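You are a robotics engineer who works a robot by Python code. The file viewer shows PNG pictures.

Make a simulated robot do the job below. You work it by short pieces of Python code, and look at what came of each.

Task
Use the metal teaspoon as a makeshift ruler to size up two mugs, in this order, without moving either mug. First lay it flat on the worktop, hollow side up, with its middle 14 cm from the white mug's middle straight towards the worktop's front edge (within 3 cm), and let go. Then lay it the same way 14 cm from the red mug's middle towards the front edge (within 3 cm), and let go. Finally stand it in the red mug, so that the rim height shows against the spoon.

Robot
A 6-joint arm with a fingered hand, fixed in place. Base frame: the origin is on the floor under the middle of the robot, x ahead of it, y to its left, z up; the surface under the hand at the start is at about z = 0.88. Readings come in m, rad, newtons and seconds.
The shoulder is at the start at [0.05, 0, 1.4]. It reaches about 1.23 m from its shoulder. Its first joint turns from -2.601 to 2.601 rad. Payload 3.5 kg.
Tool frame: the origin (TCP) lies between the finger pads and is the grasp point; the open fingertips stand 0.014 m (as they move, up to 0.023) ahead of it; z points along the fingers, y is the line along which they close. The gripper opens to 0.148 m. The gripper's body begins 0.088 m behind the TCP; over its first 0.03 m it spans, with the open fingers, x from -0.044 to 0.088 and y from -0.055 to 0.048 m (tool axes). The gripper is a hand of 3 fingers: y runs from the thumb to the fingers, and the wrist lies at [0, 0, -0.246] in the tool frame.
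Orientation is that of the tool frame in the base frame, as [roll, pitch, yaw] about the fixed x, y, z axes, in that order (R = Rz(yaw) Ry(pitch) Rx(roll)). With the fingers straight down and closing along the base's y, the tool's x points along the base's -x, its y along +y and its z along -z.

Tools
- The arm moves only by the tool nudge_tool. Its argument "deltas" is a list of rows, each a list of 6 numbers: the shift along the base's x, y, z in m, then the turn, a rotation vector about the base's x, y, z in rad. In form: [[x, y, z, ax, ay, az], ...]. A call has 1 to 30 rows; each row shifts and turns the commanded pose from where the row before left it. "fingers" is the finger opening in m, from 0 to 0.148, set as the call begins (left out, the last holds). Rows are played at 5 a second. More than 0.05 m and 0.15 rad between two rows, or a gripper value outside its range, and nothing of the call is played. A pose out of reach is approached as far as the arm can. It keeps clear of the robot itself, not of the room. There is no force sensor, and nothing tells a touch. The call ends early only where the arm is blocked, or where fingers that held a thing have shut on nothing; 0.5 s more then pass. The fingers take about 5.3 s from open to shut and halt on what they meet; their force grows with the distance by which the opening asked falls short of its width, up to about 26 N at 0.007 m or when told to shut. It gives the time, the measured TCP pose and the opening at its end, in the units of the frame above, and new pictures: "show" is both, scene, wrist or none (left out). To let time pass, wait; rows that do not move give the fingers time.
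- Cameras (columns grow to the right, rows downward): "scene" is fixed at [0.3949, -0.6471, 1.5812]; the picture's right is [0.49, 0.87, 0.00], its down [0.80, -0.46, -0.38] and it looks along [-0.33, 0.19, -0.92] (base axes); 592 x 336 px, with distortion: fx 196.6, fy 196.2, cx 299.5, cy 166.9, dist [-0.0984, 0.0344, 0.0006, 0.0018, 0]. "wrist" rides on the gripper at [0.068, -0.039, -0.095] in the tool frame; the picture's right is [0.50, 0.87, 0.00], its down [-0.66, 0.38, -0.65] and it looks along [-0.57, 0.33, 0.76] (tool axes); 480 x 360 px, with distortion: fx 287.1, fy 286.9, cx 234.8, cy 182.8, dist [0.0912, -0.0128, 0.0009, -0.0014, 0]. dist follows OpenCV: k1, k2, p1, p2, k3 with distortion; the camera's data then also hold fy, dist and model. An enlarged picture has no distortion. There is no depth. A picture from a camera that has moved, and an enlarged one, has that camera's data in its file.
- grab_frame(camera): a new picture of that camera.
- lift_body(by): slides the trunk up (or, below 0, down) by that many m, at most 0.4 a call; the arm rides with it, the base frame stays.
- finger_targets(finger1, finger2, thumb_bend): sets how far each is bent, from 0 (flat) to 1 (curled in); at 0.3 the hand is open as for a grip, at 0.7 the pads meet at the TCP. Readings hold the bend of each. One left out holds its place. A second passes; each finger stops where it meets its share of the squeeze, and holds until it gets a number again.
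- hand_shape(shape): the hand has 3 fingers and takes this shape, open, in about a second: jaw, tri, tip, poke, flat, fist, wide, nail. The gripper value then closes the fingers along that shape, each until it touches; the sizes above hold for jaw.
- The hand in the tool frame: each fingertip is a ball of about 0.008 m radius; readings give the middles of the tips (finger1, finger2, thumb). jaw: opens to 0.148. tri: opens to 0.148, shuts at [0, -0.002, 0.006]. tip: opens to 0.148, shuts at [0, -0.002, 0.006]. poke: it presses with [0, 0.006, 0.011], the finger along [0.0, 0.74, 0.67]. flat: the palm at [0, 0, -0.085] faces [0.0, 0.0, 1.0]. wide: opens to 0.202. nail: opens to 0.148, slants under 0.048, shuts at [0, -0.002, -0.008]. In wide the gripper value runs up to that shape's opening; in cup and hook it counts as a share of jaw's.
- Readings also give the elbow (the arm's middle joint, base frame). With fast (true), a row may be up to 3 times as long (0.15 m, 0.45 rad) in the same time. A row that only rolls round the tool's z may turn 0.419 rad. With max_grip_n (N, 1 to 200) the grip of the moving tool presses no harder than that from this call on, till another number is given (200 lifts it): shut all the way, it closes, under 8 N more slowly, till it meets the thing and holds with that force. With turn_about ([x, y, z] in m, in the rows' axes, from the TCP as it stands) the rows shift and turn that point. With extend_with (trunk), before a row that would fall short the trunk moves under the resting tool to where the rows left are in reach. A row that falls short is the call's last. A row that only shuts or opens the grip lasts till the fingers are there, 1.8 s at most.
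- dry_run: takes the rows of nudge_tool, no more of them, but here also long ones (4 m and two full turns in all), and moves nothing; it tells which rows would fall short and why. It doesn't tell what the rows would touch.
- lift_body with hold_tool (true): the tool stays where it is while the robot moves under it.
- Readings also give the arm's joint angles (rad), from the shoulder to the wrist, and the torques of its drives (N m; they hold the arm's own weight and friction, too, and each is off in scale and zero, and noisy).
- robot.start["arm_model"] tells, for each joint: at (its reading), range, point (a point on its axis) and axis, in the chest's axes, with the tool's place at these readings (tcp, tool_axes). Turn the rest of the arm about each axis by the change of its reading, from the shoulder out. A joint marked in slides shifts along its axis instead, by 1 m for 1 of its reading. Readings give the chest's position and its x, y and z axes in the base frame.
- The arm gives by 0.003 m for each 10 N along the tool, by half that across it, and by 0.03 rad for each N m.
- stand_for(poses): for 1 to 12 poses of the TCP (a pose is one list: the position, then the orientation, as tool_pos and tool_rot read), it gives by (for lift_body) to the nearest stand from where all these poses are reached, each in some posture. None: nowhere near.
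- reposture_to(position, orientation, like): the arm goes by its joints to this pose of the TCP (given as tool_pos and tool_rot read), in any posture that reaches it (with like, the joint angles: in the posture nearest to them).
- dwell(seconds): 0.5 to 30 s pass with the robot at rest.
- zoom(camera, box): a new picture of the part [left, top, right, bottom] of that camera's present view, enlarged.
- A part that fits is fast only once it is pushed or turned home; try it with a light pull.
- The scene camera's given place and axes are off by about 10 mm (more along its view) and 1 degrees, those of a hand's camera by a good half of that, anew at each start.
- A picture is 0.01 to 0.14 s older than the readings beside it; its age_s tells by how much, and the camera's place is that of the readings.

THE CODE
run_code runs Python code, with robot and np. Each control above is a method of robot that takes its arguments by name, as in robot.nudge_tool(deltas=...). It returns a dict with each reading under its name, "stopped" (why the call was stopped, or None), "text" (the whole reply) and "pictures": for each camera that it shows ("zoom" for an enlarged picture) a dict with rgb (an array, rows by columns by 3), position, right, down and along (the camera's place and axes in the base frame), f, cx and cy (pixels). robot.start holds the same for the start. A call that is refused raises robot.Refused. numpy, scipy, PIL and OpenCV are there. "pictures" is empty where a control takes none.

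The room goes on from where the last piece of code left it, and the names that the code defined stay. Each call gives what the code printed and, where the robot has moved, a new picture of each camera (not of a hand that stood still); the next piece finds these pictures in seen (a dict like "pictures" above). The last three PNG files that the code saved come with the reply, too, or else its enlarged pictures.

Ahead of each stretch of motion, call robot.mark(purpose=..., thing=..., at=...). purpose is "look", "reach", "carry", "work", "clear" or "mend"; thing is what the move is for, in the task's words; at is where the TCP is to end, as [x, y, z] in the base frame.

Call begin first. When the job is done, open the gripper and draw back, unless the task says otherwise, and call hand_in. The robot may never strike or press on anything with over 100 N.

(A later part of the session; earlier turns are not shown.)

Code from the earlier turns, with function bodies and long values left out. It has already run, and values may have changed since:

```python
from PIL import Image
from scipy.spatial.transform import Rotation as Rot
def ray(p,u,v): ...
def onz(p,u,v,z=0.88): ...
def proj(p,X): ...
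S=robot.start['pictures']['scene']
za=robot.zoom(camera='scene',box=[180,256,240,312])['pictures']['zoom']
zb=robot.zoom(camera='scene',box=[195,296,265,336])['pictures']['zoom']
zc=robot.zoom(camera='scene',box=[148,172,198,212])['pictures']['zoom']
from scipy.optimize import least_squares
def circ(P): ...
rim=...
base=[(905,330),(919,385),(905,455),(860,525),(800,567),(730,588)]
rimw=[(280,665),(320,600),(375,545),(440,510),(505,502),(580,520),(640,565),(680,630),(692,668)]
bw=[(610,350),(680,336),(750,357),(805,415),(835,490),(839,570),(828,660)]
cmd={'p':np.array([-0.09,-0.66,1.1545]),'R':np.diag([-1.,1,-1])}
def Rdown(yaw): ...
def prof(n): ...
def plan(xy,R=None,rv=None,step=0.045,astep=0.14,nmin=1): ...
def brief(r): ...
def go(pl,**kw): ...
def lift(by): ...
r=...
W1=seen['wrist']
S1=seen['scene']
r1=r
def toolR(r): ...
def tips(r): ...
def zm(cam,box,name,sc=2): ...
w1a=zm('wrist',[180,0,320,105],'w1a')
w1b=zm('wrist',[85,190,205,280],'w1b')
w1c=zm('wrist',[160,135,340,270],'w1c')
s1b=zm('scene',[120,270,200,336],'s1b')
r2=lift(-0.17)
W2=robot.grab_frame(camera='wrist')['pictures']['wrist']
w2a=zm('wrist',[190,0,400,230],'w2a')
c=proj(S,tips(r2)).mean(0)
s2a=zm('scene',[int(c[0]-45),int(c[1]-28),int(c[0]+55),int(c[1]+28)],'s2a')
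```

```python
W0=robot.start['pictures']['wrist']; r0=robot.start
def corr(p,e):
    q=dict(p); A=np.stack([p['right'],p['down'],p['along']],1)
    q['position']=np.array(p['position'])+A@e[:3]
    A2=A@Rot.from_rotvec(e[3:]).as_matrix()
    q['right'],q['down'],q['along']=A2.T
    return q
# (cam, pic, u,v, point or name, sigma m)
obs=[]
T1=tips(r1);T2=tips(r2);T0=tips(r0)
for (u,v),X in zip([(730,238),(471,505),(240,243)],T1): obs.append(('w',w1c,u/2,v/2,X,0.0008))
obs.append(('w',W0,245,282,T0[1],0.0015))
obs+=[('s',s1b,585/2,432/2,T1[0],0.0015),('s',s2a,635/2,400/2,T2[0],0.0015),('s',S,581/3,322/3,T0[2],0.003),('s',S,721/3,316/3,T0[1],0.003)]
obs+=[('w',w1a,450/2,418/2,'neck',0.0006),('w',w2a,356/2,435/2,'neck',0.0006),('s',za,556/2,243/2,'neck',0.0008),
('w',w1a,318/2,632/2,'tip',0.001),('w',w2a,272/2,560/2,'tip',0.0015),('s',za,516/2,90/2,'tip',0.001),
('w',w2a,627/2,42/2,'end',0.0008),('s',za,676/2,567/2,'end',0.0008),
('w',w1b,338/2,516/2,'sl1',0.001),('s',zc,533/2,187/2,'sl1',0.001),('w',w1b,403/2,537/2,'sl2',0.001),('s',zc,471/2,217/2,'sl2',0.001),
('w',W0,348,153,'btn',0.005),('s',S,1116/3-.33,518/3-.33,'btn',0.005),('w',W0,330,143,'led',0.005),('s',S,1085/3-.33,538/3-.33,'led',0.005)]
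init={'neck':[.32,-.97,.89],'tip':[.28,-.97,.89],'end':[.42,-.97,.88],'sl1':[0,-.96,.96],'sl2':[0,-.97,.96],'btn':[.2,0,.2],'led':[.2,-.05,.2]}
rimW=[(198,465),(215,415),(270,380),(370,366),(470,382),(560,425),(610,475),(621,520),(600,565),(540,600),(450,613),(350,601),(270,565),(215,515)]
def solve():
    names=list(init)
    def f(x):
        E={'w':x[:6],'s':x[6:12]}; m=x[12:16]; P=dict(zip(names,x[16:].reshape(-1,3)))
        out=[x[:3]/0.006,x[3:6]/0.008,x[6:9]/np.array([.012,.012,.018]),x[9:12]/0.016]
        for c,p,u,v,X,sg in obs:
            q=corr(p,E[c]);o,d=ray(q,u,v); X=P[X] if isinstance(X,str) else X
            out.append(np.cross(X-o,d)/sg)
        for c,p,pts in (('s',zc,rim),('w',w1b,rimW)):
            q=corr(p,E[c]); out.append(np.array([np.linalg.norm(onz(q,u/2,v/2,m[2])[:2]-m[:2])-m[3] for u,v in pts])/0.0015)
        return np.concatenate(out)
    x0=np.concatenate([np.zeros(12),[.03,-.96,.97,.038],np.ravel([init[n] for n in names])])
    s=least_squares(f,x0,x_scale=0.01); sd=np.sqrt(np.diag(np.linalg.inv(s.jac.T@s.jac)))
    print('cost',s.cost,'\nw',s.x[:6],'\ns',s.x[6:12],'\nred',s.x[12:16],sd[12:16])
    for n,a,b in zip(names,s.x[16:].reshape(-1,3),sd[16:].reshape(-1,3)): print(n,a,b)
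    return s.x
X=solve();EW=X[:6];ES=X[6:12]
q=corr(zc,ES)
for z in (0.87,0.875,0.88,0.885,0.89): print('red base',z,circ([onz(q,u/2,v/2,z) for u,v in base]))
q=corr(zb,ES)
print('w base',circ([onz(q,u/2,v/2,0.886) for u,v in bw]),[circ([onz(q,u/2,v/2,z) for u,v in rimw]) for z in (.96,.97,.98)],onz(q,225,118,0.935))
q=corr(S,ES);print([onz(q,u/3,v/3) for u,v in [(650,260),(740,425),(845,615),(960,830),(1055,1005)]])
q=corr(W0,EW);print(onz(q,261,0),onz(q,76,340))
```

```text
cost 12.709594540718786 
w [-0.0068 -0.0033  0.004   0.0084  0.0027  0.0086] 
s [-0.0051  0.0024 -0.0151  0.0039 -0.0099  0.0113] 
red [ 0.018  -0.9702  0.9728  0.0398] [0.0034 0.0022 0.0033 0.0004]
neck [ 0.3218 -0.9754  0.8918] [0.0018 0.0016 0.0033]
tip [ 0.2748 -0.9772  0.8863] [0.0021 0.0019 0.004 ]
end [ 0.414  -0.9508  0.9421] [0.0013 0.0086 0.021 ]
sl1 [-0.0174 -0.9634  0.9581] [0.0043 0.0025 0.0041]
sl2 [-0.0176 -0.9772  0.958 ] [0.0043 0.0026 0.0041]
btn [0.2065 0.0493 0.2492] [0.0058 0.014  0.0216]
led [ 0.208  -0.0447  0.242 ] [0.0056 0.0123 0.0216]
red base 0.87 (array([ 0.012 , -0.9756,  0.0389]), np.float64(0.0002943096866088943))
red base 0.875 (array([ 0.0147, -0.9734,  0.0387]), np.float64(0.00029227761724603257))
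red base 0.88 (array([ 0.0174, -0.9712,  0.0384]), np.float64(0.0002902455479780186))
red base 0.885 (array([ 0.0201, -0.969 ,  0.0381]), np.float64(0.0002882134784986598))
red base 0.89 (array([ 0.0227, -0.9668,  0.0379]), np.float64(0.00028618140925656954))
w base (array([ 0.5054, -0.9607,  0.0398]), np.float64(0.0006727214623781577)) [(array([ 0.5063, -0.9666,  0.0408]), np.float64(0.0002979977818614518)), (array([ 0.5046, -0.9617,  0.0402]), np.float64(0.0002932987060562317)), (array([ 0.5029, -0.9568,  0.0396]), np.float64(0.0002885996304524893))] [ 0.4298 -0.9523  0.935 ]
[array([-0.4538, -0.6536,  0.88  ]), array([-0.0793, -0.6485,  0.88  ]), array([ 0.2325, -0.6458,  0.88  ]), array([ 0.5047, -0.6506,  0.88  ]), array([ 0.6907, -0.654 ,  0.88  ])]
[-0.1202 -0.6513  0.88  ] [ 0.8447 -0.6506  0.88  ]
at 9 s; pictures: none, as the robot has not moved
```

```python
q=corr(w2a,EW)
print('end',onz(q,627/2,42/2,0.883),onz(corr(za,ES),338,283.5,0.883))
for a,b in [((372,398),(383,405)),((412,335),(430,346)),((460,255),(488,273)),((503,183),(540,205)),((550,112),(588,138)),((590,60),(626,86))]:
    for z in (0.885,0.893):
        A=onz(q,a[0]/2,a[1]/2,z);B=onz(q,b[0]/2,b[1]/2,z);print((A+B)/2,abs(A[1]-B[1]).round(4),end=' | ')
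    print()
w2b=zm('wrist',[235,60,345,160],'w2b')
```

```text
end [ 0.4142 -0.9733  0.883 ] [ 0.4157 -0.9775  0.883 ]
[ 0.3288 -0.9766  0.885 ] 0.0033 | [ 0.3324 -0.9733  0.893 ] 0.0032 | 
[ 0.3467 -0.976   0.885 ] 0.0051 | [ 0.3495 -0.9728  0.893 ] 0.0049 | 
[ 0.3668 -0.975   0.885 ] 0.0076 | [ 0.3687 -0.9719  0.893 ] 0.0072 | 
[ 0.3832 -0.974   0.885 ] 0.0093 | [ 0.3844 -0.9709  0.893 ] 0.0089 | 
[ 0.398  -0.9733  0.885 ] 0.0095 | [ 0.3986 -0.9702  0.893 ] 0.0091 | 
[ 0.4086 -0.9733  0.885 ] 0.0089 | [ 0.4087 -0.9702  0.893 ] 0.0085 | 
w2b (358, 480, 3) 1044.3 41.3 440.5 [ 0.4161 -0.9062  1.0798]
at 9 s; pictures: w2b.png
```

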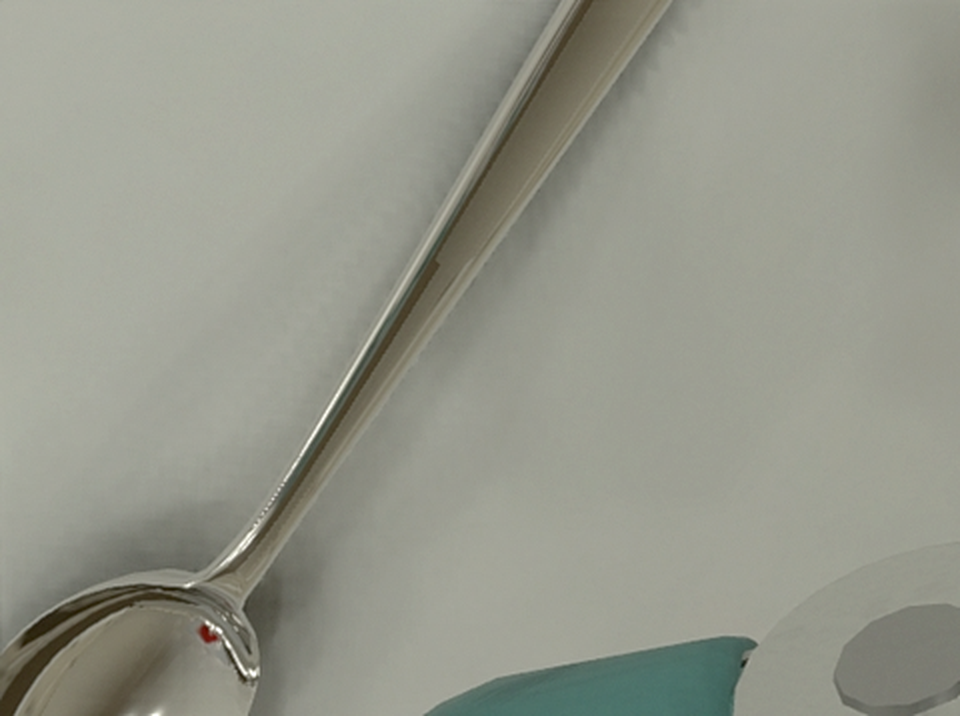

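```python
def Rlean(xy,yaw,a):
    u=np.array([xy[0]-0.05,xy[1],0]);u/=np.linalg.norm(u)
    ax=np.cross([0,0,-1.],u)
    return Rot.from_rotvec(ax*a).as_matrix()@Rdown(yaw)
for a in (0.09,0.1,0.105,0.11,0.12):
    pl=plan([0.350,-0.980],R=Rlean([0.35,-0.98],0.025,a),nmin=4)
    print(a,pl[1],robot.dry_run(deltas=pl[0])['text'])
```

```text
0.09 [ 0.35   -0.98    0.9855] would fall short: row 2, 4 (row 2: joint 2, 3 at its end (1 is at the shoulder); short by 0.01 m and 0.017 rad; no clear posture reaches the last pose from here; with extend_with the robot looks for a place from which the rows are in reach)
fingertips at the last pose, as now bent (base frame): [[0.367, -0.988, 0.995], [0.334, -0.989, 0.994], [0.349, -0.96, 0.992]]
0.1 [ 0.35   -0.98    0.9857] would fall short: row 3 (row 3: joint 2, 3 at its end (1 is at the shoulder); short by 0.013 m and 0.035 rad; no clear posture reaches the last pose from here; with extend_with the robot looks for a place from which the rows are in reach)
fingertips at the last pose, as now bent (base frame): [[0.367, -0.988, 0.995], [0.334, -0.989, 0.995], [0.349, -0.96, 0.992]]
0.105 [ 0.35   -0.98    0.9859] would fall short: row 3 (row 3: joint 2, 3 at its end (1 is at the shoulder); short by 0.013 m and 0.035 rad; no clear posture reaches the last pose from here; with extend_with the robot looks for a place from which the rows are in reach)
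fingertips at the last pose, as now bent (base frame): [[0.367, -0.988, 0.996], [0.334, -0.989, 0.995], [0.349, -0.96, 0.992]]
0.11 [ 0.35  -0.98   0.986] would fall short: row 4 (row 4: joint 2, 3 at its end (1 is at the shoulder); short by 0.008 m and 0.017 rad; no clear posture reaches the last pose from here; with extend_with the robot looks for a place from which the rows are in reach)
fingertips at the last pose, as now bent (base frame): [[0.367, -0.988, 0.996], [0.334, -0.989, 0.995], [0.349, -0.959, 0.992]]
0.12 [ 0.35   -0.98    0.9863] every row is in reach
fingertips at the last pose, as now bent (base frame): [[0.367, -0.988, 0.996], [0.334, -0.989, 0.995], [0.349, -0.959, 0.992]]
at 9 s; pictures: scene, wrist
```

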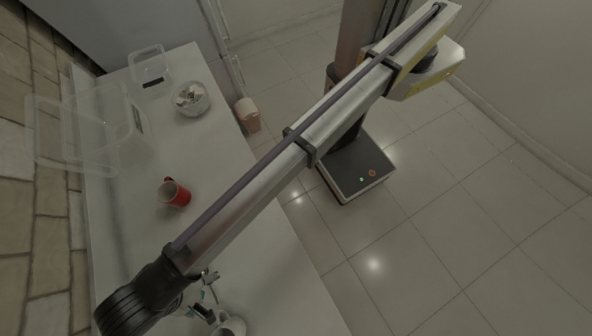

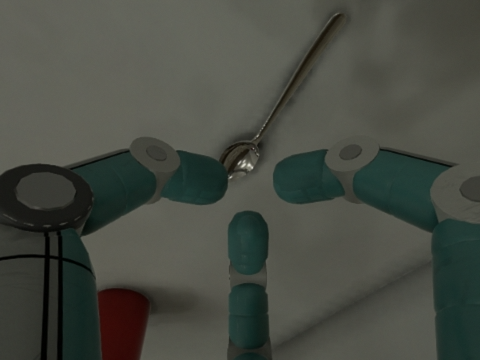

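```python
Rg=Rot.from_euler('x',-0.128).as_matrix()@Rdown(0.025)
pl=plan([0.350,-0.980],R=Rg,nmin=4)
d=robot.dry_run(deltas=pl[0])['text'];print(Rg[:,2],d)
if d.startswith('every'):
    robot.mark(purpose='reach',thing='metal teaspoon',at=[0.350,-0.980,0.882])
    r3=go(pl,fingers=0.027)
    w3a=zm('wrist',[150,0,360,230],'w3a')
    r4=lift(0.898-cmd['p'][2])
    w4a=zm('wrist',[130,70,400,300],'w4a')
    print(proj(corr(w4a,EW),tips(r4))*2)
    s4a=zm('scene',[180,256,240,312],'s4a')
```

```text
[ 0.     -0.1277 -0.9918] every row is in reach
fingertips at the last pose, as now bent (base frame): [[0.367, -0.988, 0.996], [0.334, -0.988, 0.996], [0.349, -0.959, 0.992]]
  stopped None
  t 10.1
  tool_pos [0.348, -0.9785, 0.9858]
  tool_rot [3.013, 0.0, 0.024]
  finger_gap 0.0265
  bend [0.68, 0.68, 0.56]
  fingertips [[0.0182, 0.0109, -0.0085], [-0.0182, 0.0112, -0.0079], [0.0, -0.0223, -0.0079]]
  joint angles [1.265, 0.0, 0.278, 0.274, -0.037, -1.447, 0.283]
  joint torques [-0.06, -0.02, -0.04, -0.12, 0.02, 0.19, -0.03]
  chest position [-0.001, -0.0007, 1.2296]
  cmd [ 0.35   -0.98    0.9865]
w3a (358, 480, 3) 458.3 208.5 283.1 [ 0.4155 -0.9273  1.075 ]
  stopped None
  t 11.6
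  tool_pos [0.3501, -0.9783, 0.8984]
  tool_rot [3.012, 0.0, 0.024]
  finger_gap 0.0265
  bend [0.68, 0.68, 0.56]
  fingertips [[0.0182, 0.0109, -0.0085], [-0.0182, 0.0112, -0.0079], [0.0, -0.0223, -0.0079]]
  joint angles [1.265, 0.0, 0.278, 0.276, -0.037, -1.445, 0.283]
  joint torques [-0.17, -0.01, 0.11, 0.18, -0.01, 0.07, 0.0]
  chest position [-0.0007, 0.0005, 1.143]
  cmd [ 0.35  -0.98   0.898]
w4a (358, 480, 3) 453.5 194.4 176.0 [ 0.415  -0.9257  0.9874]
[[611.4855 331.1341]
 [446.1086 506.537 ]
 [284.02   324.9868]]
s4a (335, 592, 3) 1029.5 793.0 -481.0 [ 0.3949 -0.6471  1.5812]
at 12 s; pictures: scene, wrist, w3a.png, w4a.png, s4a.png
```

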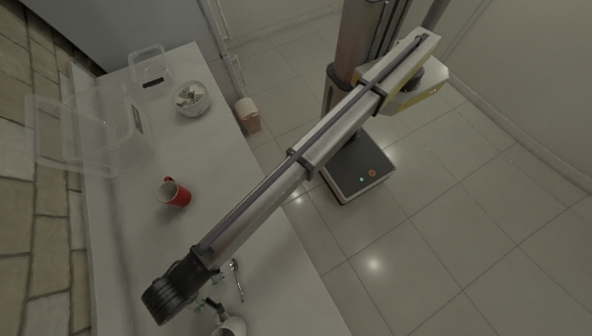

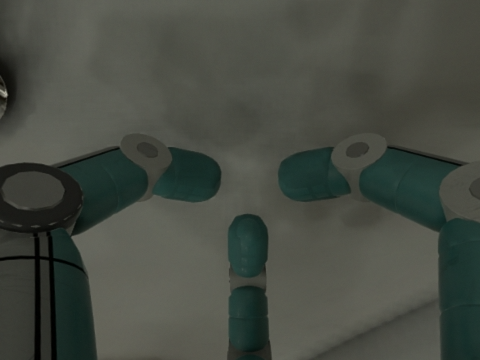

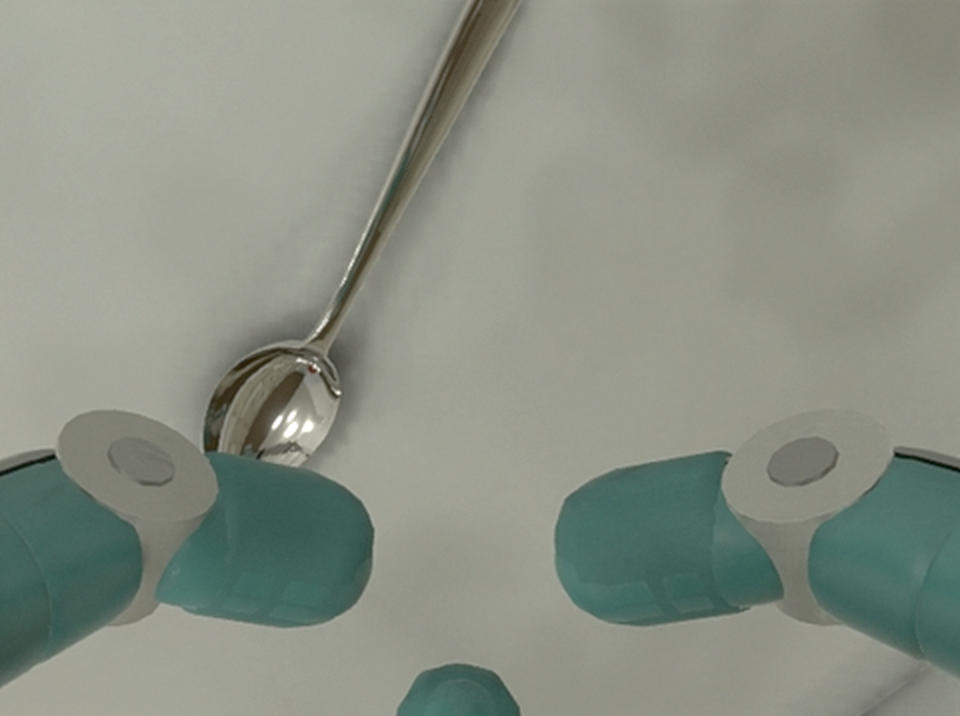

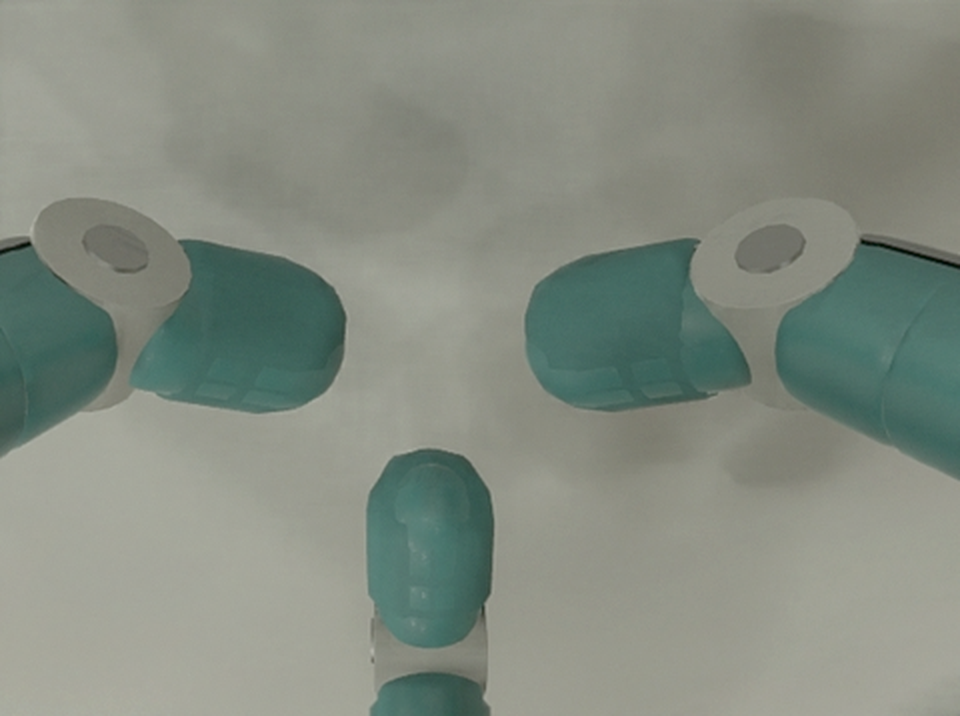

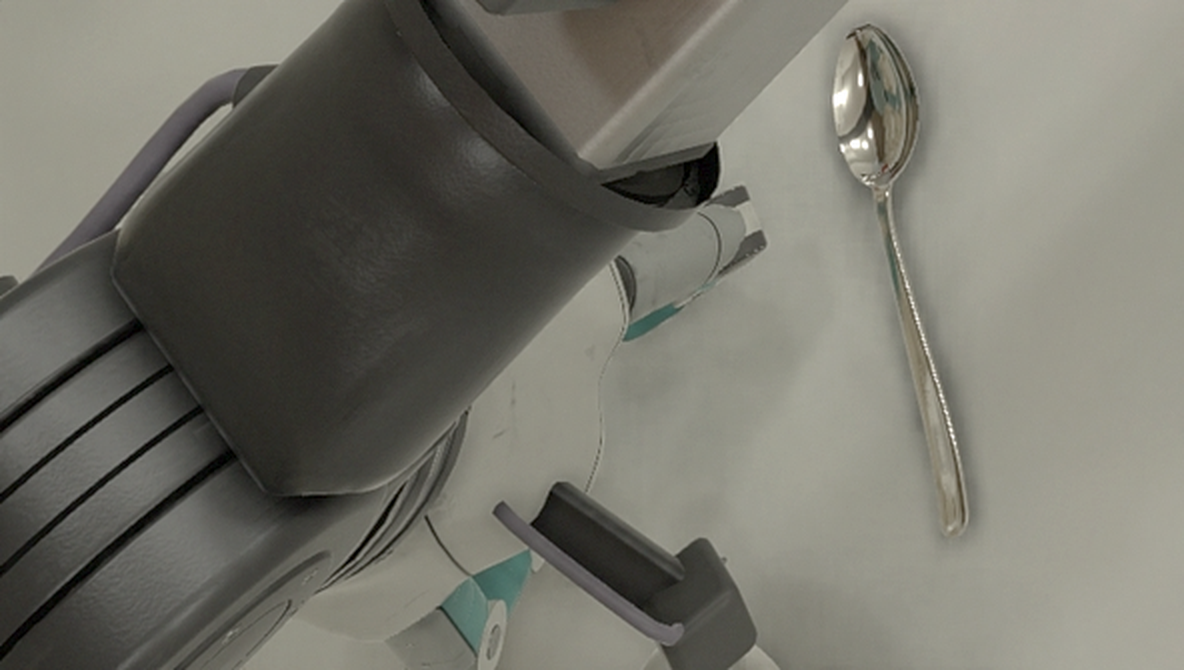

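```python
s4b=zm('scene',[180,256,240,312],'s4b')
q=corr(s4b,ES)
sp=[onz(q,863/2,25/2,0.888),onz(q,880/2,188/2,0.888),onz(q,955/2,536/2,0.883)]
q0=corr(za,ES)
sp0=[onz(q0,516/2,90/2,0.888),onz(q0,556/2,243/2,0.888),onz(q0,676/2,567/2,0.883)]
print(sp,sp0)
s4c=zm('scene',[195,296,265,336],'s4c')
s4d=zm('scene',[148,172,198,212],'s4d')
print(onz(corr(w3a,EW),316/2,346/2,0.888))
```

```text
s4b (335, 592, 3) 1029.5 793.0 -481.0 [ 0.3949 -0.6471  1.5812]
[array([ 0.312 , -0.8757,  0.888 ]), array([ 0.3562, -0.8882,  0.888 ]), array([ 0.4488, -0.9048,  0.883 ])] [array([ 0.2753, -0.9756,  0.888 ]), array([ 0.321 , -0.9785,  0.888 ]), array([ 0.4157, -0.9775,  0.883 ])]
s4c (335, 592, 3) 1397.6 825.1 -958.8 [ 0.3949 -0.6471  1.5812]
s4d (335, 592, 3) 1545.2 1338.2 -41.0 [ 0.3949 -0.6471  1.5812]
[ 0.321  -0.9768  0.888 ]
at 12 s; pictures: s4b.png, s4c.png, s4d.png
```

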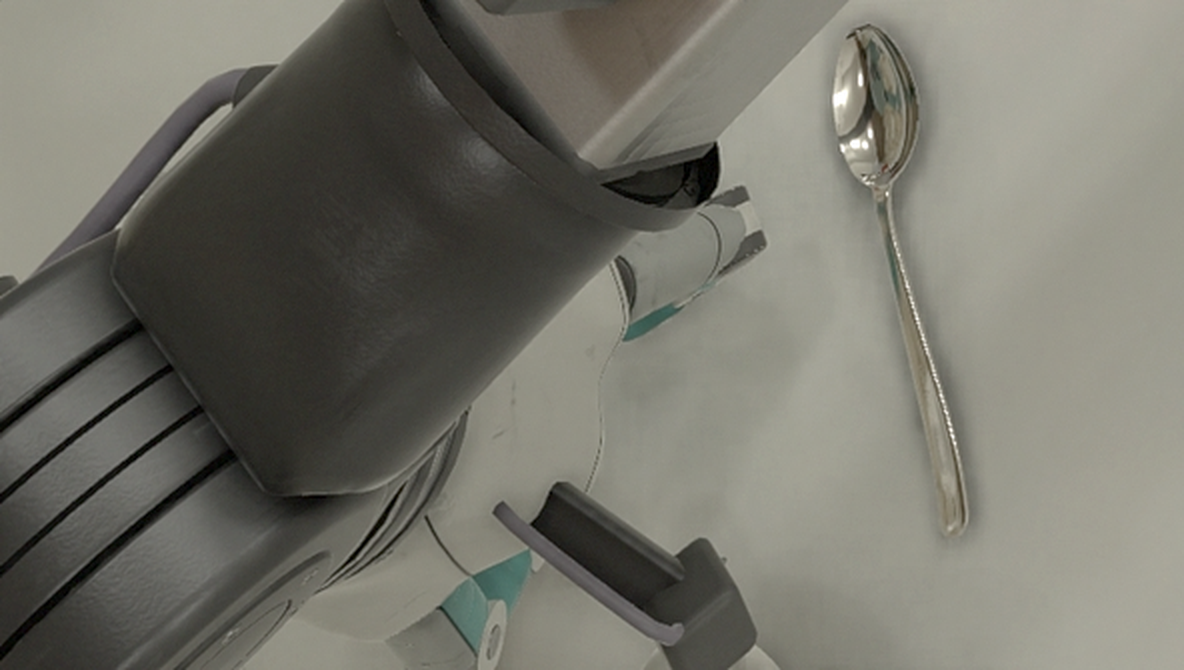

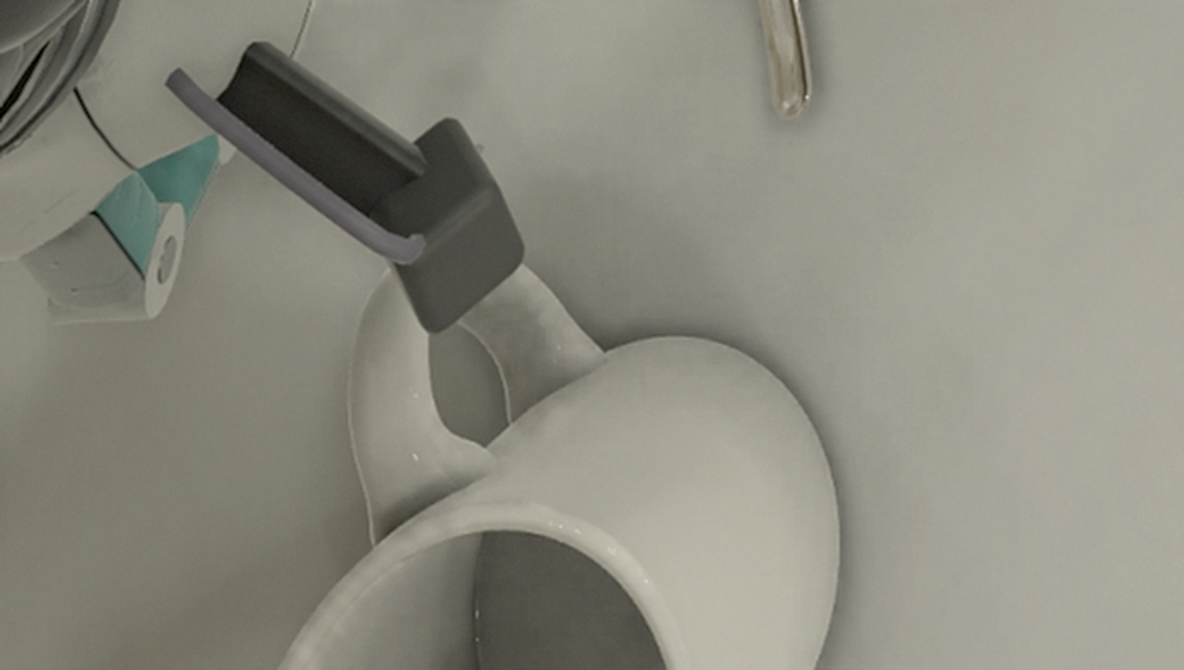

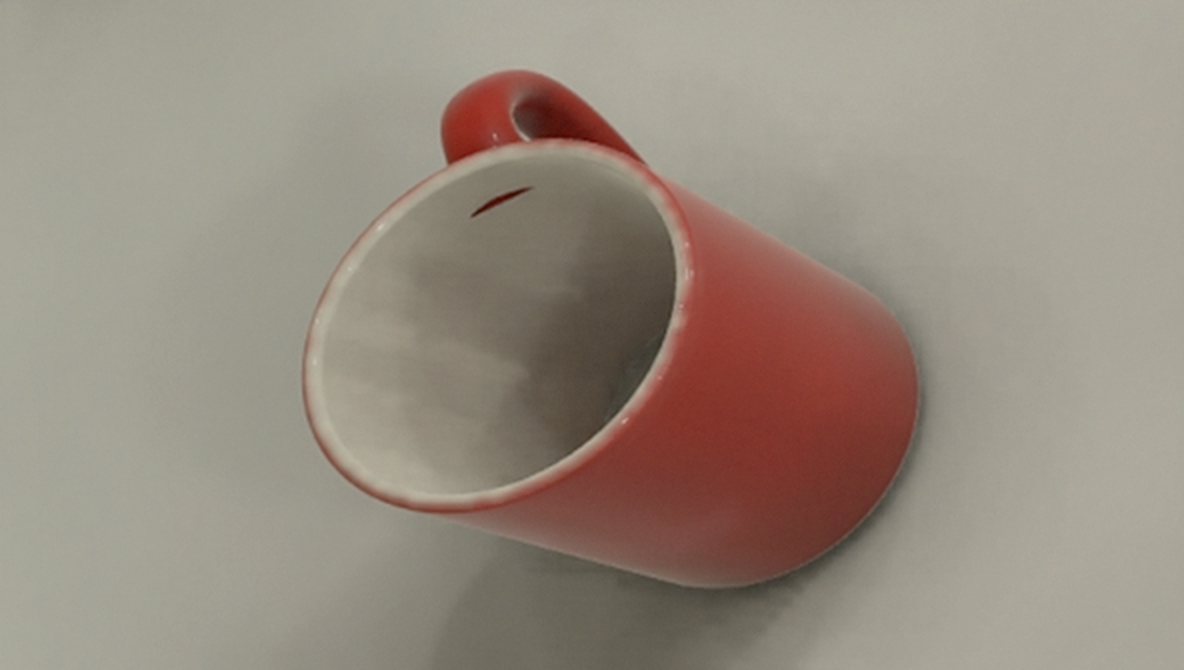

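```python
W4=corr(seen['wrist'],EW); R4=toolR(r4); p4=np.array(r4['tool_pos'])
def intool(q,u,v,r,axis,val):
    o,d=ray(q,u,v);R=toolR(r);o=R.T@(o-np.array(r['tool_pos']));d=R.T@d
    return o+d*(val-o[axis])/d[axis]
for n,(u,v) in {'knuckle c':(33,188),'knuckle in':(82,200),'kn top':(30,163),'kn bot':(30,226),'distal c':(147,150),'distal top':(140,134),'tip low':(190,151),'tip end':(221,177)}.items(): print(n,intool(W4,u,v,r4,0,0.010),intool(W4,u,v,r4,0,0.0))
q=corr(s1b,ES);print('outer',intool(q,832/2,190/2,r1,0,0.008),intool(q,808/2,112/2,r1,0,-0.01))
q=corr(zb,ES);cw=np.array([0.505,-0.961])
def cyl(q,u,v,c,rad):
    o,d=ray(q,u,v);a=d[:2]@d[:2];b=2*d[:2]@(o[:2]-c);cc=(o[:2]-c)@(o[:2]-c)-rad**2
    D=max(b*b-4*a*cc,0);P=o+d*(-b-np.sqrt(D))/(2*a);return P,np.degrees(np.arctan2(*(P[:2]-c)[::-1]))
for uv in [(492,462),(604,358),(430,500),(378,535),(545,398)]: print(uv,cyl(q,uv[0]/2,uv[1]/2,cw,0.040))
def ony(q,u,v,y):
    o,d=ray(q,u,v);return o+d*(y-o[1])/d[1]
for y in (-0.945,-0.955,-0.965):
    print(y,[ony(q,u/2,v/2,y) for u,v in [(455,236),(450,280),(430,380),(560,310),(480,450)]])
```

```text
knuckle c [ 0.01   -0.0596 -0.0458] [ 0.     -0.0623 -0.0375]
knuckle in [ 0.01   -0.0511 -0.045 ] [ 0.     -0.0523 -0.0365]
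kn top [ 0.01   -0.0628 -0.0399] [ 0.     -0.0662 -0.0304]
kn bot [ 0.01   -0.0561 -0.0541] [ 0.     -0.0583 -0.0473]
distal c [ 0.01   -0.0431 -0.0204] [ 0.     -0.0427 -0.0072]
distal top [ 0.01   -0.0465 -0.0145] [ 0.     -0.0468 -0.0002]
tip low [ 0.01   -0.0308 -0.0119] [ 0.     -0.0281  0.0028]
tip end [ 0.01   -0.0193 -0.0183] [ 0.     -0.0144 -0.0047]
outer [ 0.008  -0.0683 -0.0486] [-0.01   -0.0577 -0.0293]
(492, 462) (array([ 0.4659, -0.9527,  0.9462]), np.float64(168.0420007268862))
(604, 358) (array([ 0.4665, -0.9502,  0.8952]), np.float64(164.36656350922357))
(430, 500) (array([ 0.465 , -0.9628,  0.9503]), np.float64(-177.46937884494207))
(378, 535) (array([ 0.4644, -0.9694,  0.9574]), np.float64(-168.29185300206353))
(545, 398) (array([ 0.4652, -0.9566,  0.9099]), np.float64(173.6324129322813))
-0.945 [array([ 0.4296, -0.945 ,  0.9495]), array([ 0.4352, -0.945 ,  0.9566]), array([ 0.4463, -0.945 ,  0.9749]), array([ 0.4527, -0.945 ,  0.9187]), array([ 0.4611, -0.945 ,  0.9658])]
-0.955 [array([ 0.4306, -0.955 ,  0.9272]), array([ 0.4364, -0.955 ,  0.9346]), array([ 0.4479, -0.955 ,  0.9535]), array([ 0.4546, -0.955 ,  0.8954]), array([ 0.4633, -0.955 ,  0.9441])]
-0.965 [array([ 0.4317, -0.965 ,  0.9049]), array([ 0.4377, -0.965 ,  0.9126]), array([ 0.4495, -0.965 ,  0.9322]), array([ 0.4564, -0.965 ,  0.8721]), array([ 0.4654, -0.965 ,  0.9223])]
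at 12 s; pictures: none, as the robot has not moved
```

```python
robot.mark(purpose='mend',thing='metal teaspoon',at=[0.378,-0.894,0.946])
lift(0.05)
pl=plan([0.378,-0.894],R=Rdown(-0.10),step=0.03,nmin=4)
d=robot.dry_run(deltas=pl[0])['text'];print(d)
if d.startswith('every'):
    r5=go(pl)
    w5a=zm('wrist',[130,0,480,262],'w5a')
    s5a=zm('scene',[190,256,280,336],'s5a')
```

```text
stopped None
  t 12.8
  tool_pos [0.3497, -0.9784, 0.9486]
  tool_rot [3.012, -0.001, 0.024]
  finger_gap 0.0265
  bend [0.68, 0.68, 0.56]
  fingertips [[0.0182, 0.0109, -0.0085], [-0.0182, 0.0112, -0.0079], [0.0, -0.0223, -0.0079]]
  joint angles [1.265, 0.0, 0.278, 0.276, -0.037, -1.445, 0.283]
  joint torques [0.12, -0.02, -0.24, 0.12, -0.01, 0.13, 0.01]
  chest position [-0.0, 0.0003, 1.1915]
  cmd [ 0.35  -0.98   0.948]
every row is in reach
fingertips at the last pose, as now bent (base frame): [[0.394, -0.905, 0.955], [0.358, -0.901, 0.954], [0.379, -0.87, 0.954]]
  stopped None
  t 14.3
  tool_pos [0.3772, -0.8922, 0.9461]
  tool_rot [3.133, -0.005, -0.102]
  finger_gap 0.0265
  bend [0.68, 0.68, 0.56]
  fingertips [[0.0182, 0.0109, -0.0085], [-0.0182, 0.0112, -0.0079], [0.0, -0.0223, -0.0079]]
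  joint angles [1.218, 0.0, 0.255, 0.253, -0.002, -1.562, 0.454]
  joint torques [0.38, -0.02, 0.21, 0.23, 0.1, -0.08, 0.03]
  chest position [0.0001, 0.0004, 1.1914]
  cmd [ 0.378 -0.894  0.946]
w5a (358, 480, 3) 403.4 148.8 248.3 [ 0.4488 -0.8599  1.0404]
s5a (335, 592, 3) 723.2 550.1 -335.4 [ 0.3949 -0.6471  1.5812]
at 14 s; pictures: scene, wrist, w5a.png, s5a.png
```

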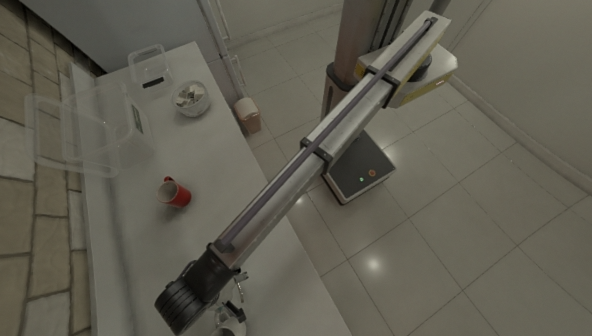

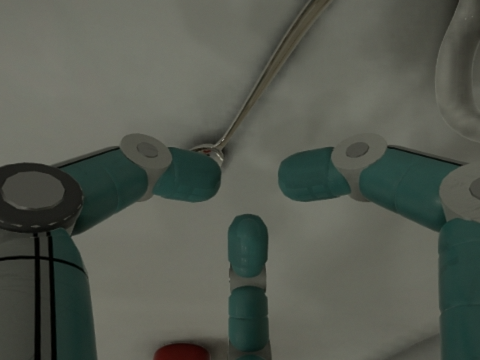

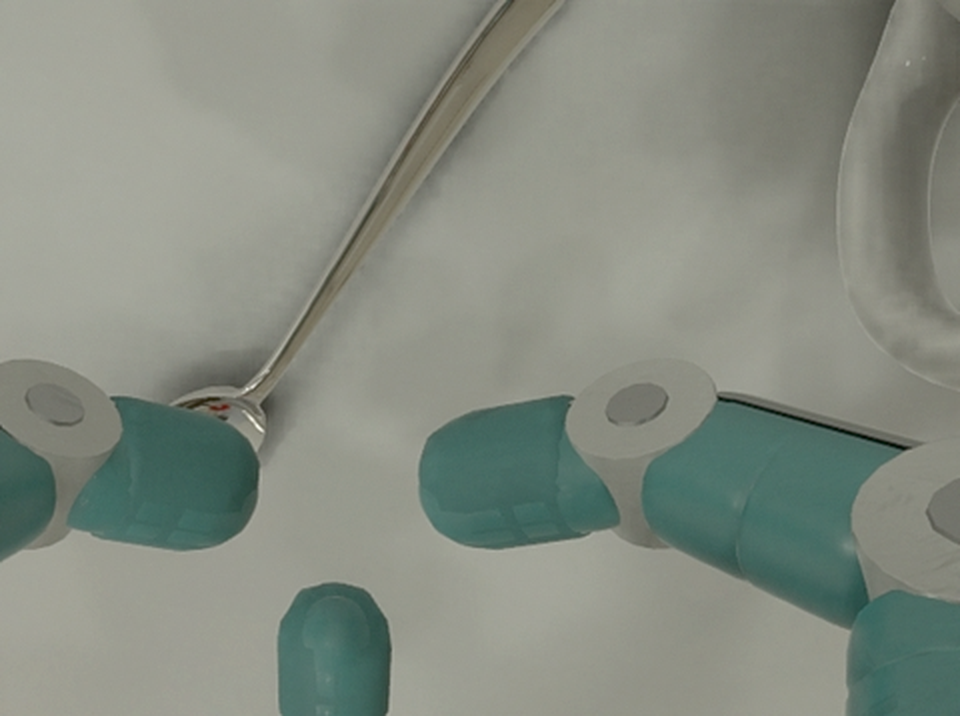

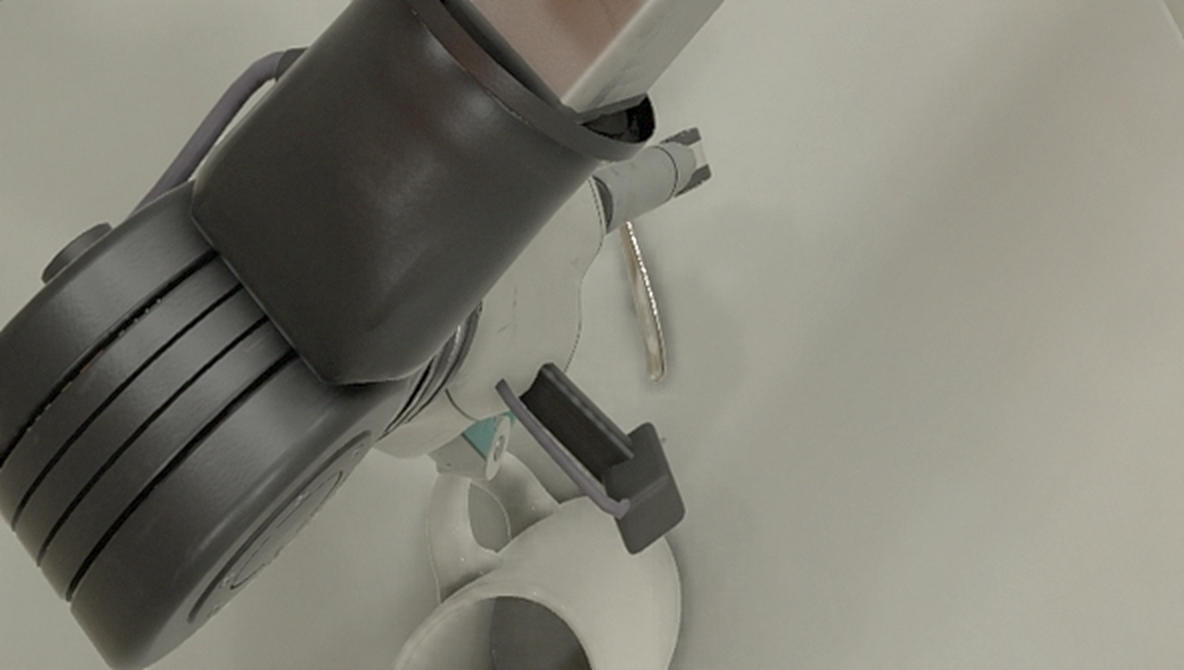

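```python
obs+=[('w',w3a,316/2,346/2,'neck',0.0008),('w',w5a,252/2,394/2,'neckB',0.0008),('s',s4b,880/2,188/2,'neckB',0.0008)]
init['neckB']=[.356,-.887,.888]
obs=[o for o in obs if not(isinstance(o[4],str) and o[4]=='end')]; init.pop('end')
X=solve();EW=X[:6];ES=X[6:12]
q=corr(w5a,EW)
for uv in [(252,394),(285,355),(330,285),(375,215),(425,135),(480,55),(528,0)]:
    print(uv,[onz(q,uv[0]/2,uv[1]/2,z) for z in (0.885,0.889)])
print('tips',tips(r5))
for y in (-0.95,-0.959):
    print(y,[ony(q,u/2,v/2,y) for u,v in [(890,20),(848,140),(837,220),(850,300),(900,360),(955,388),(930,210)]])
R5=toolR(r5);f1=R5@[0.866,0.5,0];t1=R5@[-0.5,0.866,0]
kn=[np.array(r5['tool_pos'])+f1*0.07+t1*s*0.011+[0,0,0.047] for s in(-1,1)]
print(kn,proj(corr(s5a,ES),kn)*2)
```

```text
cost 13.76886178294846 
w [-0.007  -0.0028  0.0046  0.0113  0.0046  0.0072] 
s [-0.0042 -0.001  -0.0159  0.0005 -0.0101  0.0086] 
red [ 0.0168 -0.9714  0.9705  0.0399] [0.0034 0.0022 0.0034 0.0004]
neck [ 0.3225 -0.9754  0.892 ] [0.0018 0.0016 0.0032]
tip [ 0.2756 -0.977   0.8864] [0.0022 0.0019 0.004 ]
sl1 [-0.0187 -0.9646  0.9556] [0.0043 0.0025 0.0042]
sl2 [-0.0189 -0.9784  0.9555] [0.0043 0.0026 0.0042]
btn [0.2057 0.0555 0.2391] [0.0058 0.0147 0.0229]
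led [ 0.2074 -0.0392  0.2318] [0.0056 0.0129 0.023 ]
neckB [ 0.3574 -0.8854  0.8925] [0.0017 0.0012 0.003 ]
(252, 394) [array([ 0.3531, -0.8864,  0.885 ]), array([ 0.3555, -0.8855,  0.889 ])]
(285, 355) [array([ 0.3649, -0.8891,  0.885 ]), array([ 0.367 , -0.8882,  0.889 ])]
(330, 285) [array([ 0.3831, -0.8911,  0.885 ]), array([ 0.3848, -0.8901,  0.889 ])]
(375, 215) [array([ 0.3993, -0.8928,  0.885 ]), array([ 0.4005, -0.8917,  0.889 ])]
(425, 135) [array([ 0.4155, -0.8943,  0.885 ]), array([ 0.4163, -0.8932,  0.889 ])]
(480, 55) [array([ 0.4303, -0.8964,  0.885 ]), array([ 0.4307, -0.8952,  0.889 ])]
(528, 0) [array([ 0.4402, -0.8992,  0.885 ]), array([ 0.4403, -0.898 ,  0.889 ])]
tips [[ 0.3942 -0.9048  0.9548]
 [ 0.3579 -0.9014  0.954 ]
 [ 0.3794 -0.8699  0.9538]]
-0.95 [array([ 0.461 , -0.95  ,  0.8929]), array([ 0.4453, -0.95  ,  0.9043]), array([ 0.436 , -0.95  ,  0.9151]), array([ 0.4292, -0.95  ,  0.9291]), array([ 0.4277, -0.95  ,  0.9435]), array([ 0.4293, -0.95  ,  0.9526]), array([ 0.4431, -0.95  ,  0.9282])]
-0.959 [array([ 0.4625, -0.959 ,  0.8796]), array([ 0.4453, -0.959 ,  0.8921]), array([ 0.4352, -0.959 ,  0.9039]), array([ 0.4277, -0.959 ,  0.9191]), array([ 0.4261, -0.959 ,  0.935 ]), array([ 0.4279, -0.959 ,  0.9449]), array([ 0.4429, -0.959 ,  0.9182])]
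[array([ 0.4404, -0.9243,  0.9936]), array([ 0.4275, -0.9421,  0.9938])] [[494.9626 480.4895]
 [432.1023 472.0249]]
at 14 s; pictures: none, as the robot has not moved
```

```python
robot.mark(purpose='reach',thing='metal teaspoon',at=[0.378,-0.894,0.881])
r6=lift(0.899-cmd['p'][2])
w6a=zm('wrist',[130,70,400,300],'w6a')
w6b=zm('wrist',[300,90,480,270],'w6b')
s6a=zm('scene',[195,296,265,336],'s6a')
```

```text
stopped None
  t 15.2
  tool_pos [0.377, -0.8929, 0.8983]
  tool_rot [3.133, -0.005, -0.102]
  finger_gap 0.0265
  bend [0.68, 0.68, 0.56]
  fingertips [[0.0182, 0.0109, -0.0085], [-0.0182, 0.0112, -0.0079], [0.0, -0.0223, -0.0079]]
  joint angles [1.218, 0.0, 0.255, 0.253, 0.0, -1.564, 0.454]
  joint torques [0.01, -0.02, -0.27, -0.08, 0.03, -0.01, 0.0]
  chest position [0.0001, -0.0001, 1.1437]
  cmd [ 0.378 -0.894  0.899]
w6a (358, 480, 3) 453.5 194.4 176.0 [ 0.4485 -0.8591  0.9922]
w6b (358, 480, 3) 578.2 0.5 184.8 [ 0.4485 -0.8591  0.9922]
s6a (335, 592, 3) 1397.6 825.1 -958.8 [ 0.3949 -0.6471  1.5812]
at 15 s; pictures: scene, wrist, w6a.png, w6b.png, s6a.png
```

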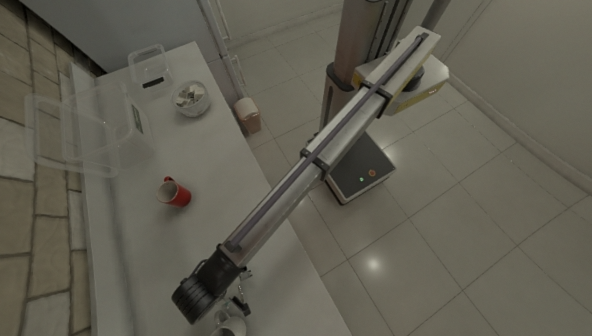

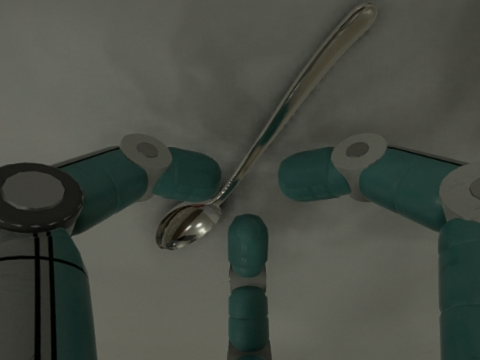

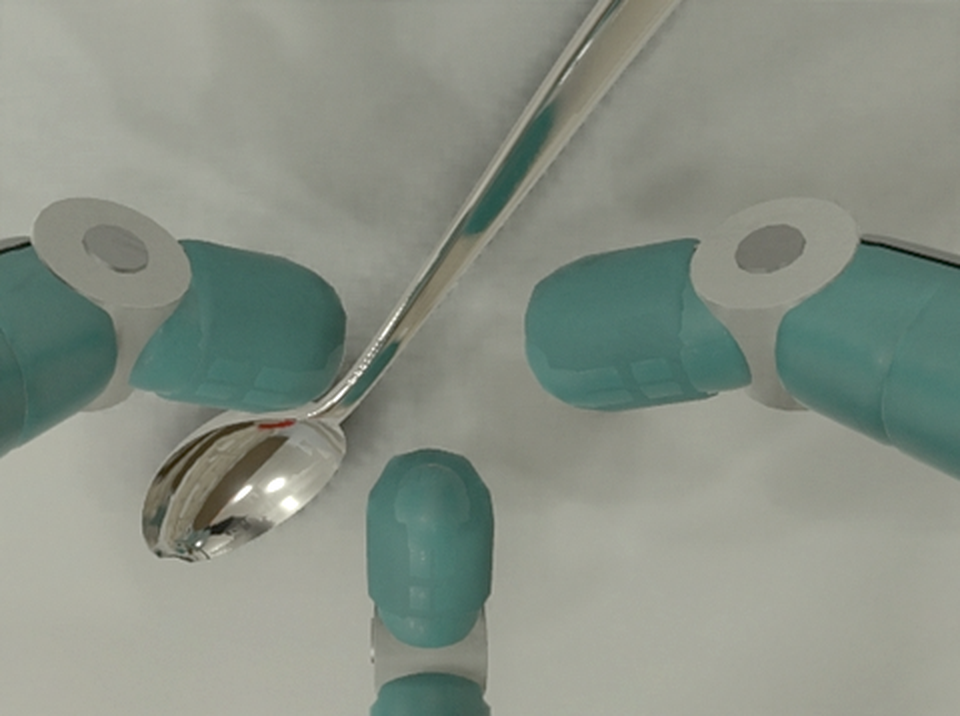

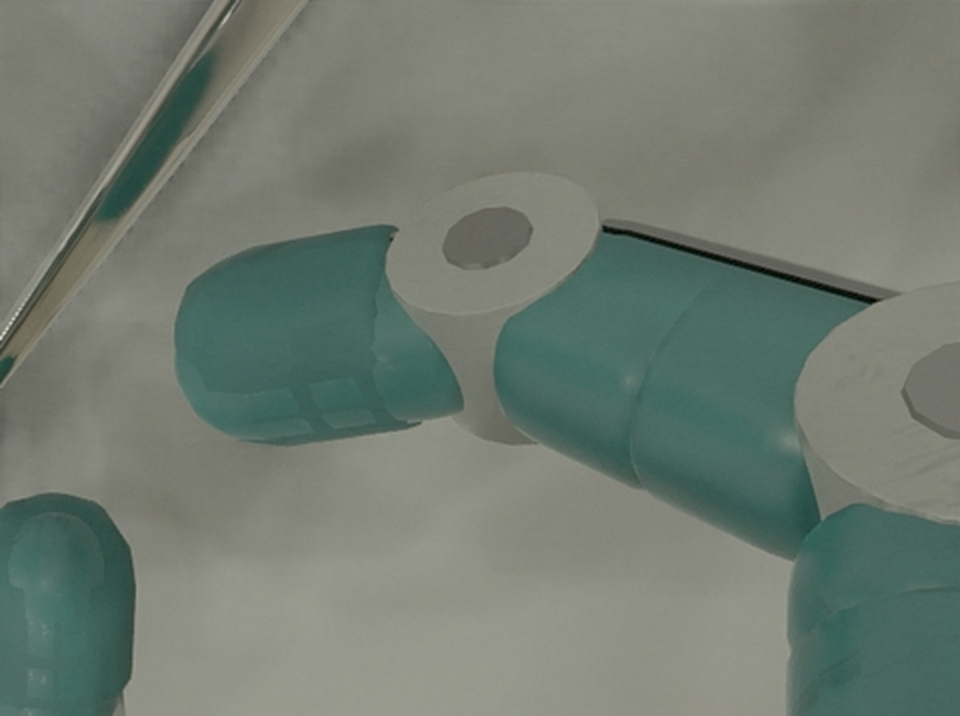

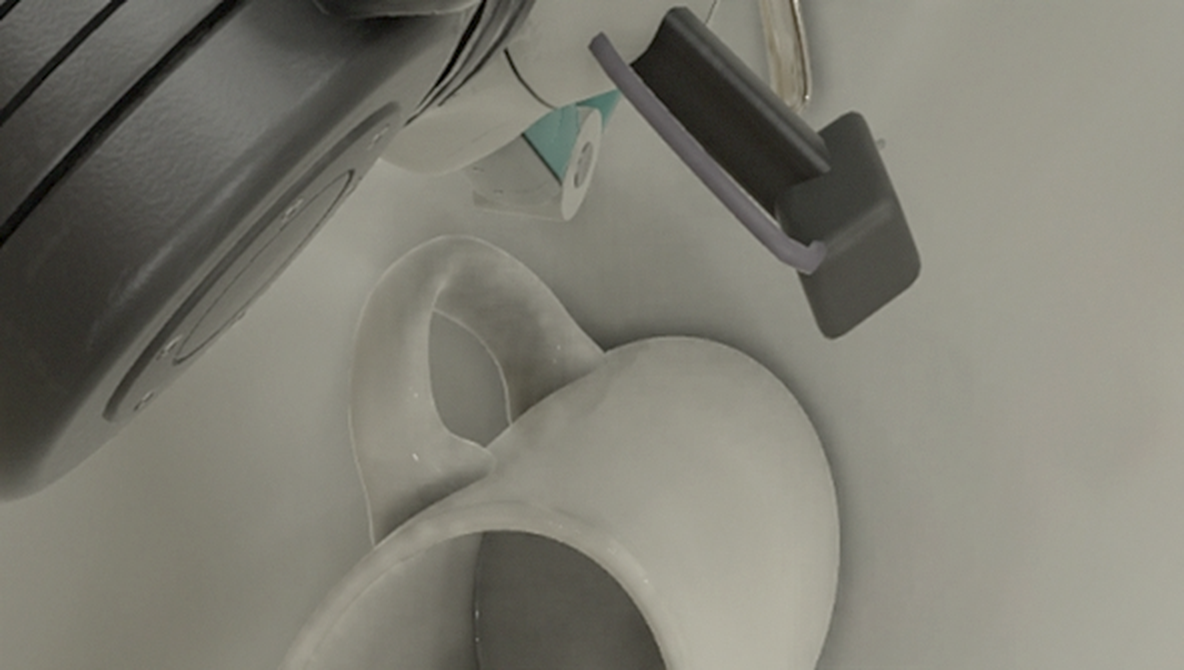

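```python
W6=seen['wrist']
obs+=[('w',w6a,325/2,412/2,'neckB',0.0006),('w',w6a,168/2,555/2,'tipB',0.001),('s',s4b,863/2,25/2,'tipB',0.001),('w',W6,371,5,'endB',0.001),('s',s4b,955/2,536/2,'endB',0.001)]
init['tipB']=[.31,-.875,.888];init['endB']=[.448,-.903,.883]
X=solve();EW=X[:6];ES=X[6:12]
q5=corr(w5a,EW);q6=corr(w6a,EW)
c5=[(252,394),(285,355),(330,285),(375,215),(425,135),(480,55),(528,0)]
for uv in [(370,365),(420,298),(480,215),(535,145),(590,70),(640,0)]:
    out=[]
    for z in (0.880,0.884,0.888,0.892,0.896):
        P=onz(q6,uv[0]/2,uv[1]/2,z);C=np.array([onz(q5,u/2,v/2,z) for u,v in c5])
        out.append(P[1]-np.interp(P[0],C[:,0],C[:,1]))
    print(onz(q6,uv[0]/2,uv[1]/2,0.888),np.array(out))
print(tips(r6))
```

```text
cost 20.520860926530762 
w [-0.0067 -0.0032  0.003   0.0086  0.0035  0.0059] 
s [-0.0023 -0.001  -0.0149  0.0035 -0.0141  0.0061] 
red [ 0.0168 -0.971   0.9725  0.04  ] [0.0034 0.0021 0.0032 0.0004]
neck [ 0.3216 -0.9758  0.8899] [0.0018 0.0015 0.003 ]
tip [ 0.2744 -0.9773  0.8847] [0.0021 0.0019 0.0039]
sl1 [-0.0186 -0.9643  0.9578] [0.0042 0.0024 0.0039]
sl2 [-0.0188 -0.9781  0.9577] [0.0043 0.0025 0.004 ]
btn [0.2014 0.0444 0.257 ] [0.0055 0.0133 0.0204]
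led [ 0.2033 -0.0487  0.2495] [0.0054 0.0118 0.0205]
neckB [ 0.3559 -0.8848  0.8896] [0.0016 0.001  0.002 ]
tipB [ 0.3117 -0.8727  0.8891] [0.0018 0.0011 0.0021]
endB [ 0.4487 -0.9066  0.8689] [0.0015 0.0064 0.0158]
[ 0.366  -0.8871  0.888 ] [-0.0002  0.0004  0.0011  0.0018  0.0023]
[ 0.38   -0.8885  0.888 ] [0.0001 0.0007 0.0012 0.0017 0.0023]
[ 0.3951 -0.8899  0.888 ] [0.0003 0.0009 0.0014 0.0019 0.0025]
[ 0.4065 -0.8914  0.888 ] [-0.0001  0.0005  0.001   0.0016  0.0021]
[ 0.4172 -0.8924  0.888 ] [-0.0001  0.0004  0.001   0.0015  0.0021]
[ 0.4262 -0.8932  0.888 ] [0.0004 0.001  0.0015 0.002  0.0026]
[[ 0.394  -0.9055  0.907 ]
 [ 0.3577 -0.9021  0.9062]
 [ 0.3792 -0.8706  0.906 ]]
at 15 s; pictures: none, as the robot has not moved
```

```python
r7=lift(0.8805-cmd['p'][2])
w7a=zm('wrist',[130,70,400,300],'w7a')
print(tips(r7))
```

```text
stopped None
  t 16.1
  tool_pos [0.3769, -0.891, 0.8795]
  tool_rot [3.133, -0.005, -0.102]
  finger_gap 0.0265
  bend [0.68, 0.68, 0.56]
  fingertips [[0.0182, 0.0109, -0.0085], [-0.0182, 0.0112, -0.0079], [0.0, -0.0223, -0.0079]]
  joint angles [1.218, 0.0, 0.255, 0.253, 0.0, -1.564, 0.454]
  joint torques [-0.07, -0.03, -0.03, 0.06, 0.03, 0.01, 0.0]
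  chest position [0.0007, 0.0001, 1.1261]
  cmd [ 0.378  -0.894   0.8805]
w7a (358, 480, 3) 453.5 194.4 176.0 [ 0.4478 -0.8603  0.9747]
[[ 0.3939 -0.9036  0.8882]
 [ 0.3576 -0.9002  0.8874]
 [ 0.3791 -0.8687  0.8872]]
at 16 s; pictures: scene, wrist, w7a.png
```

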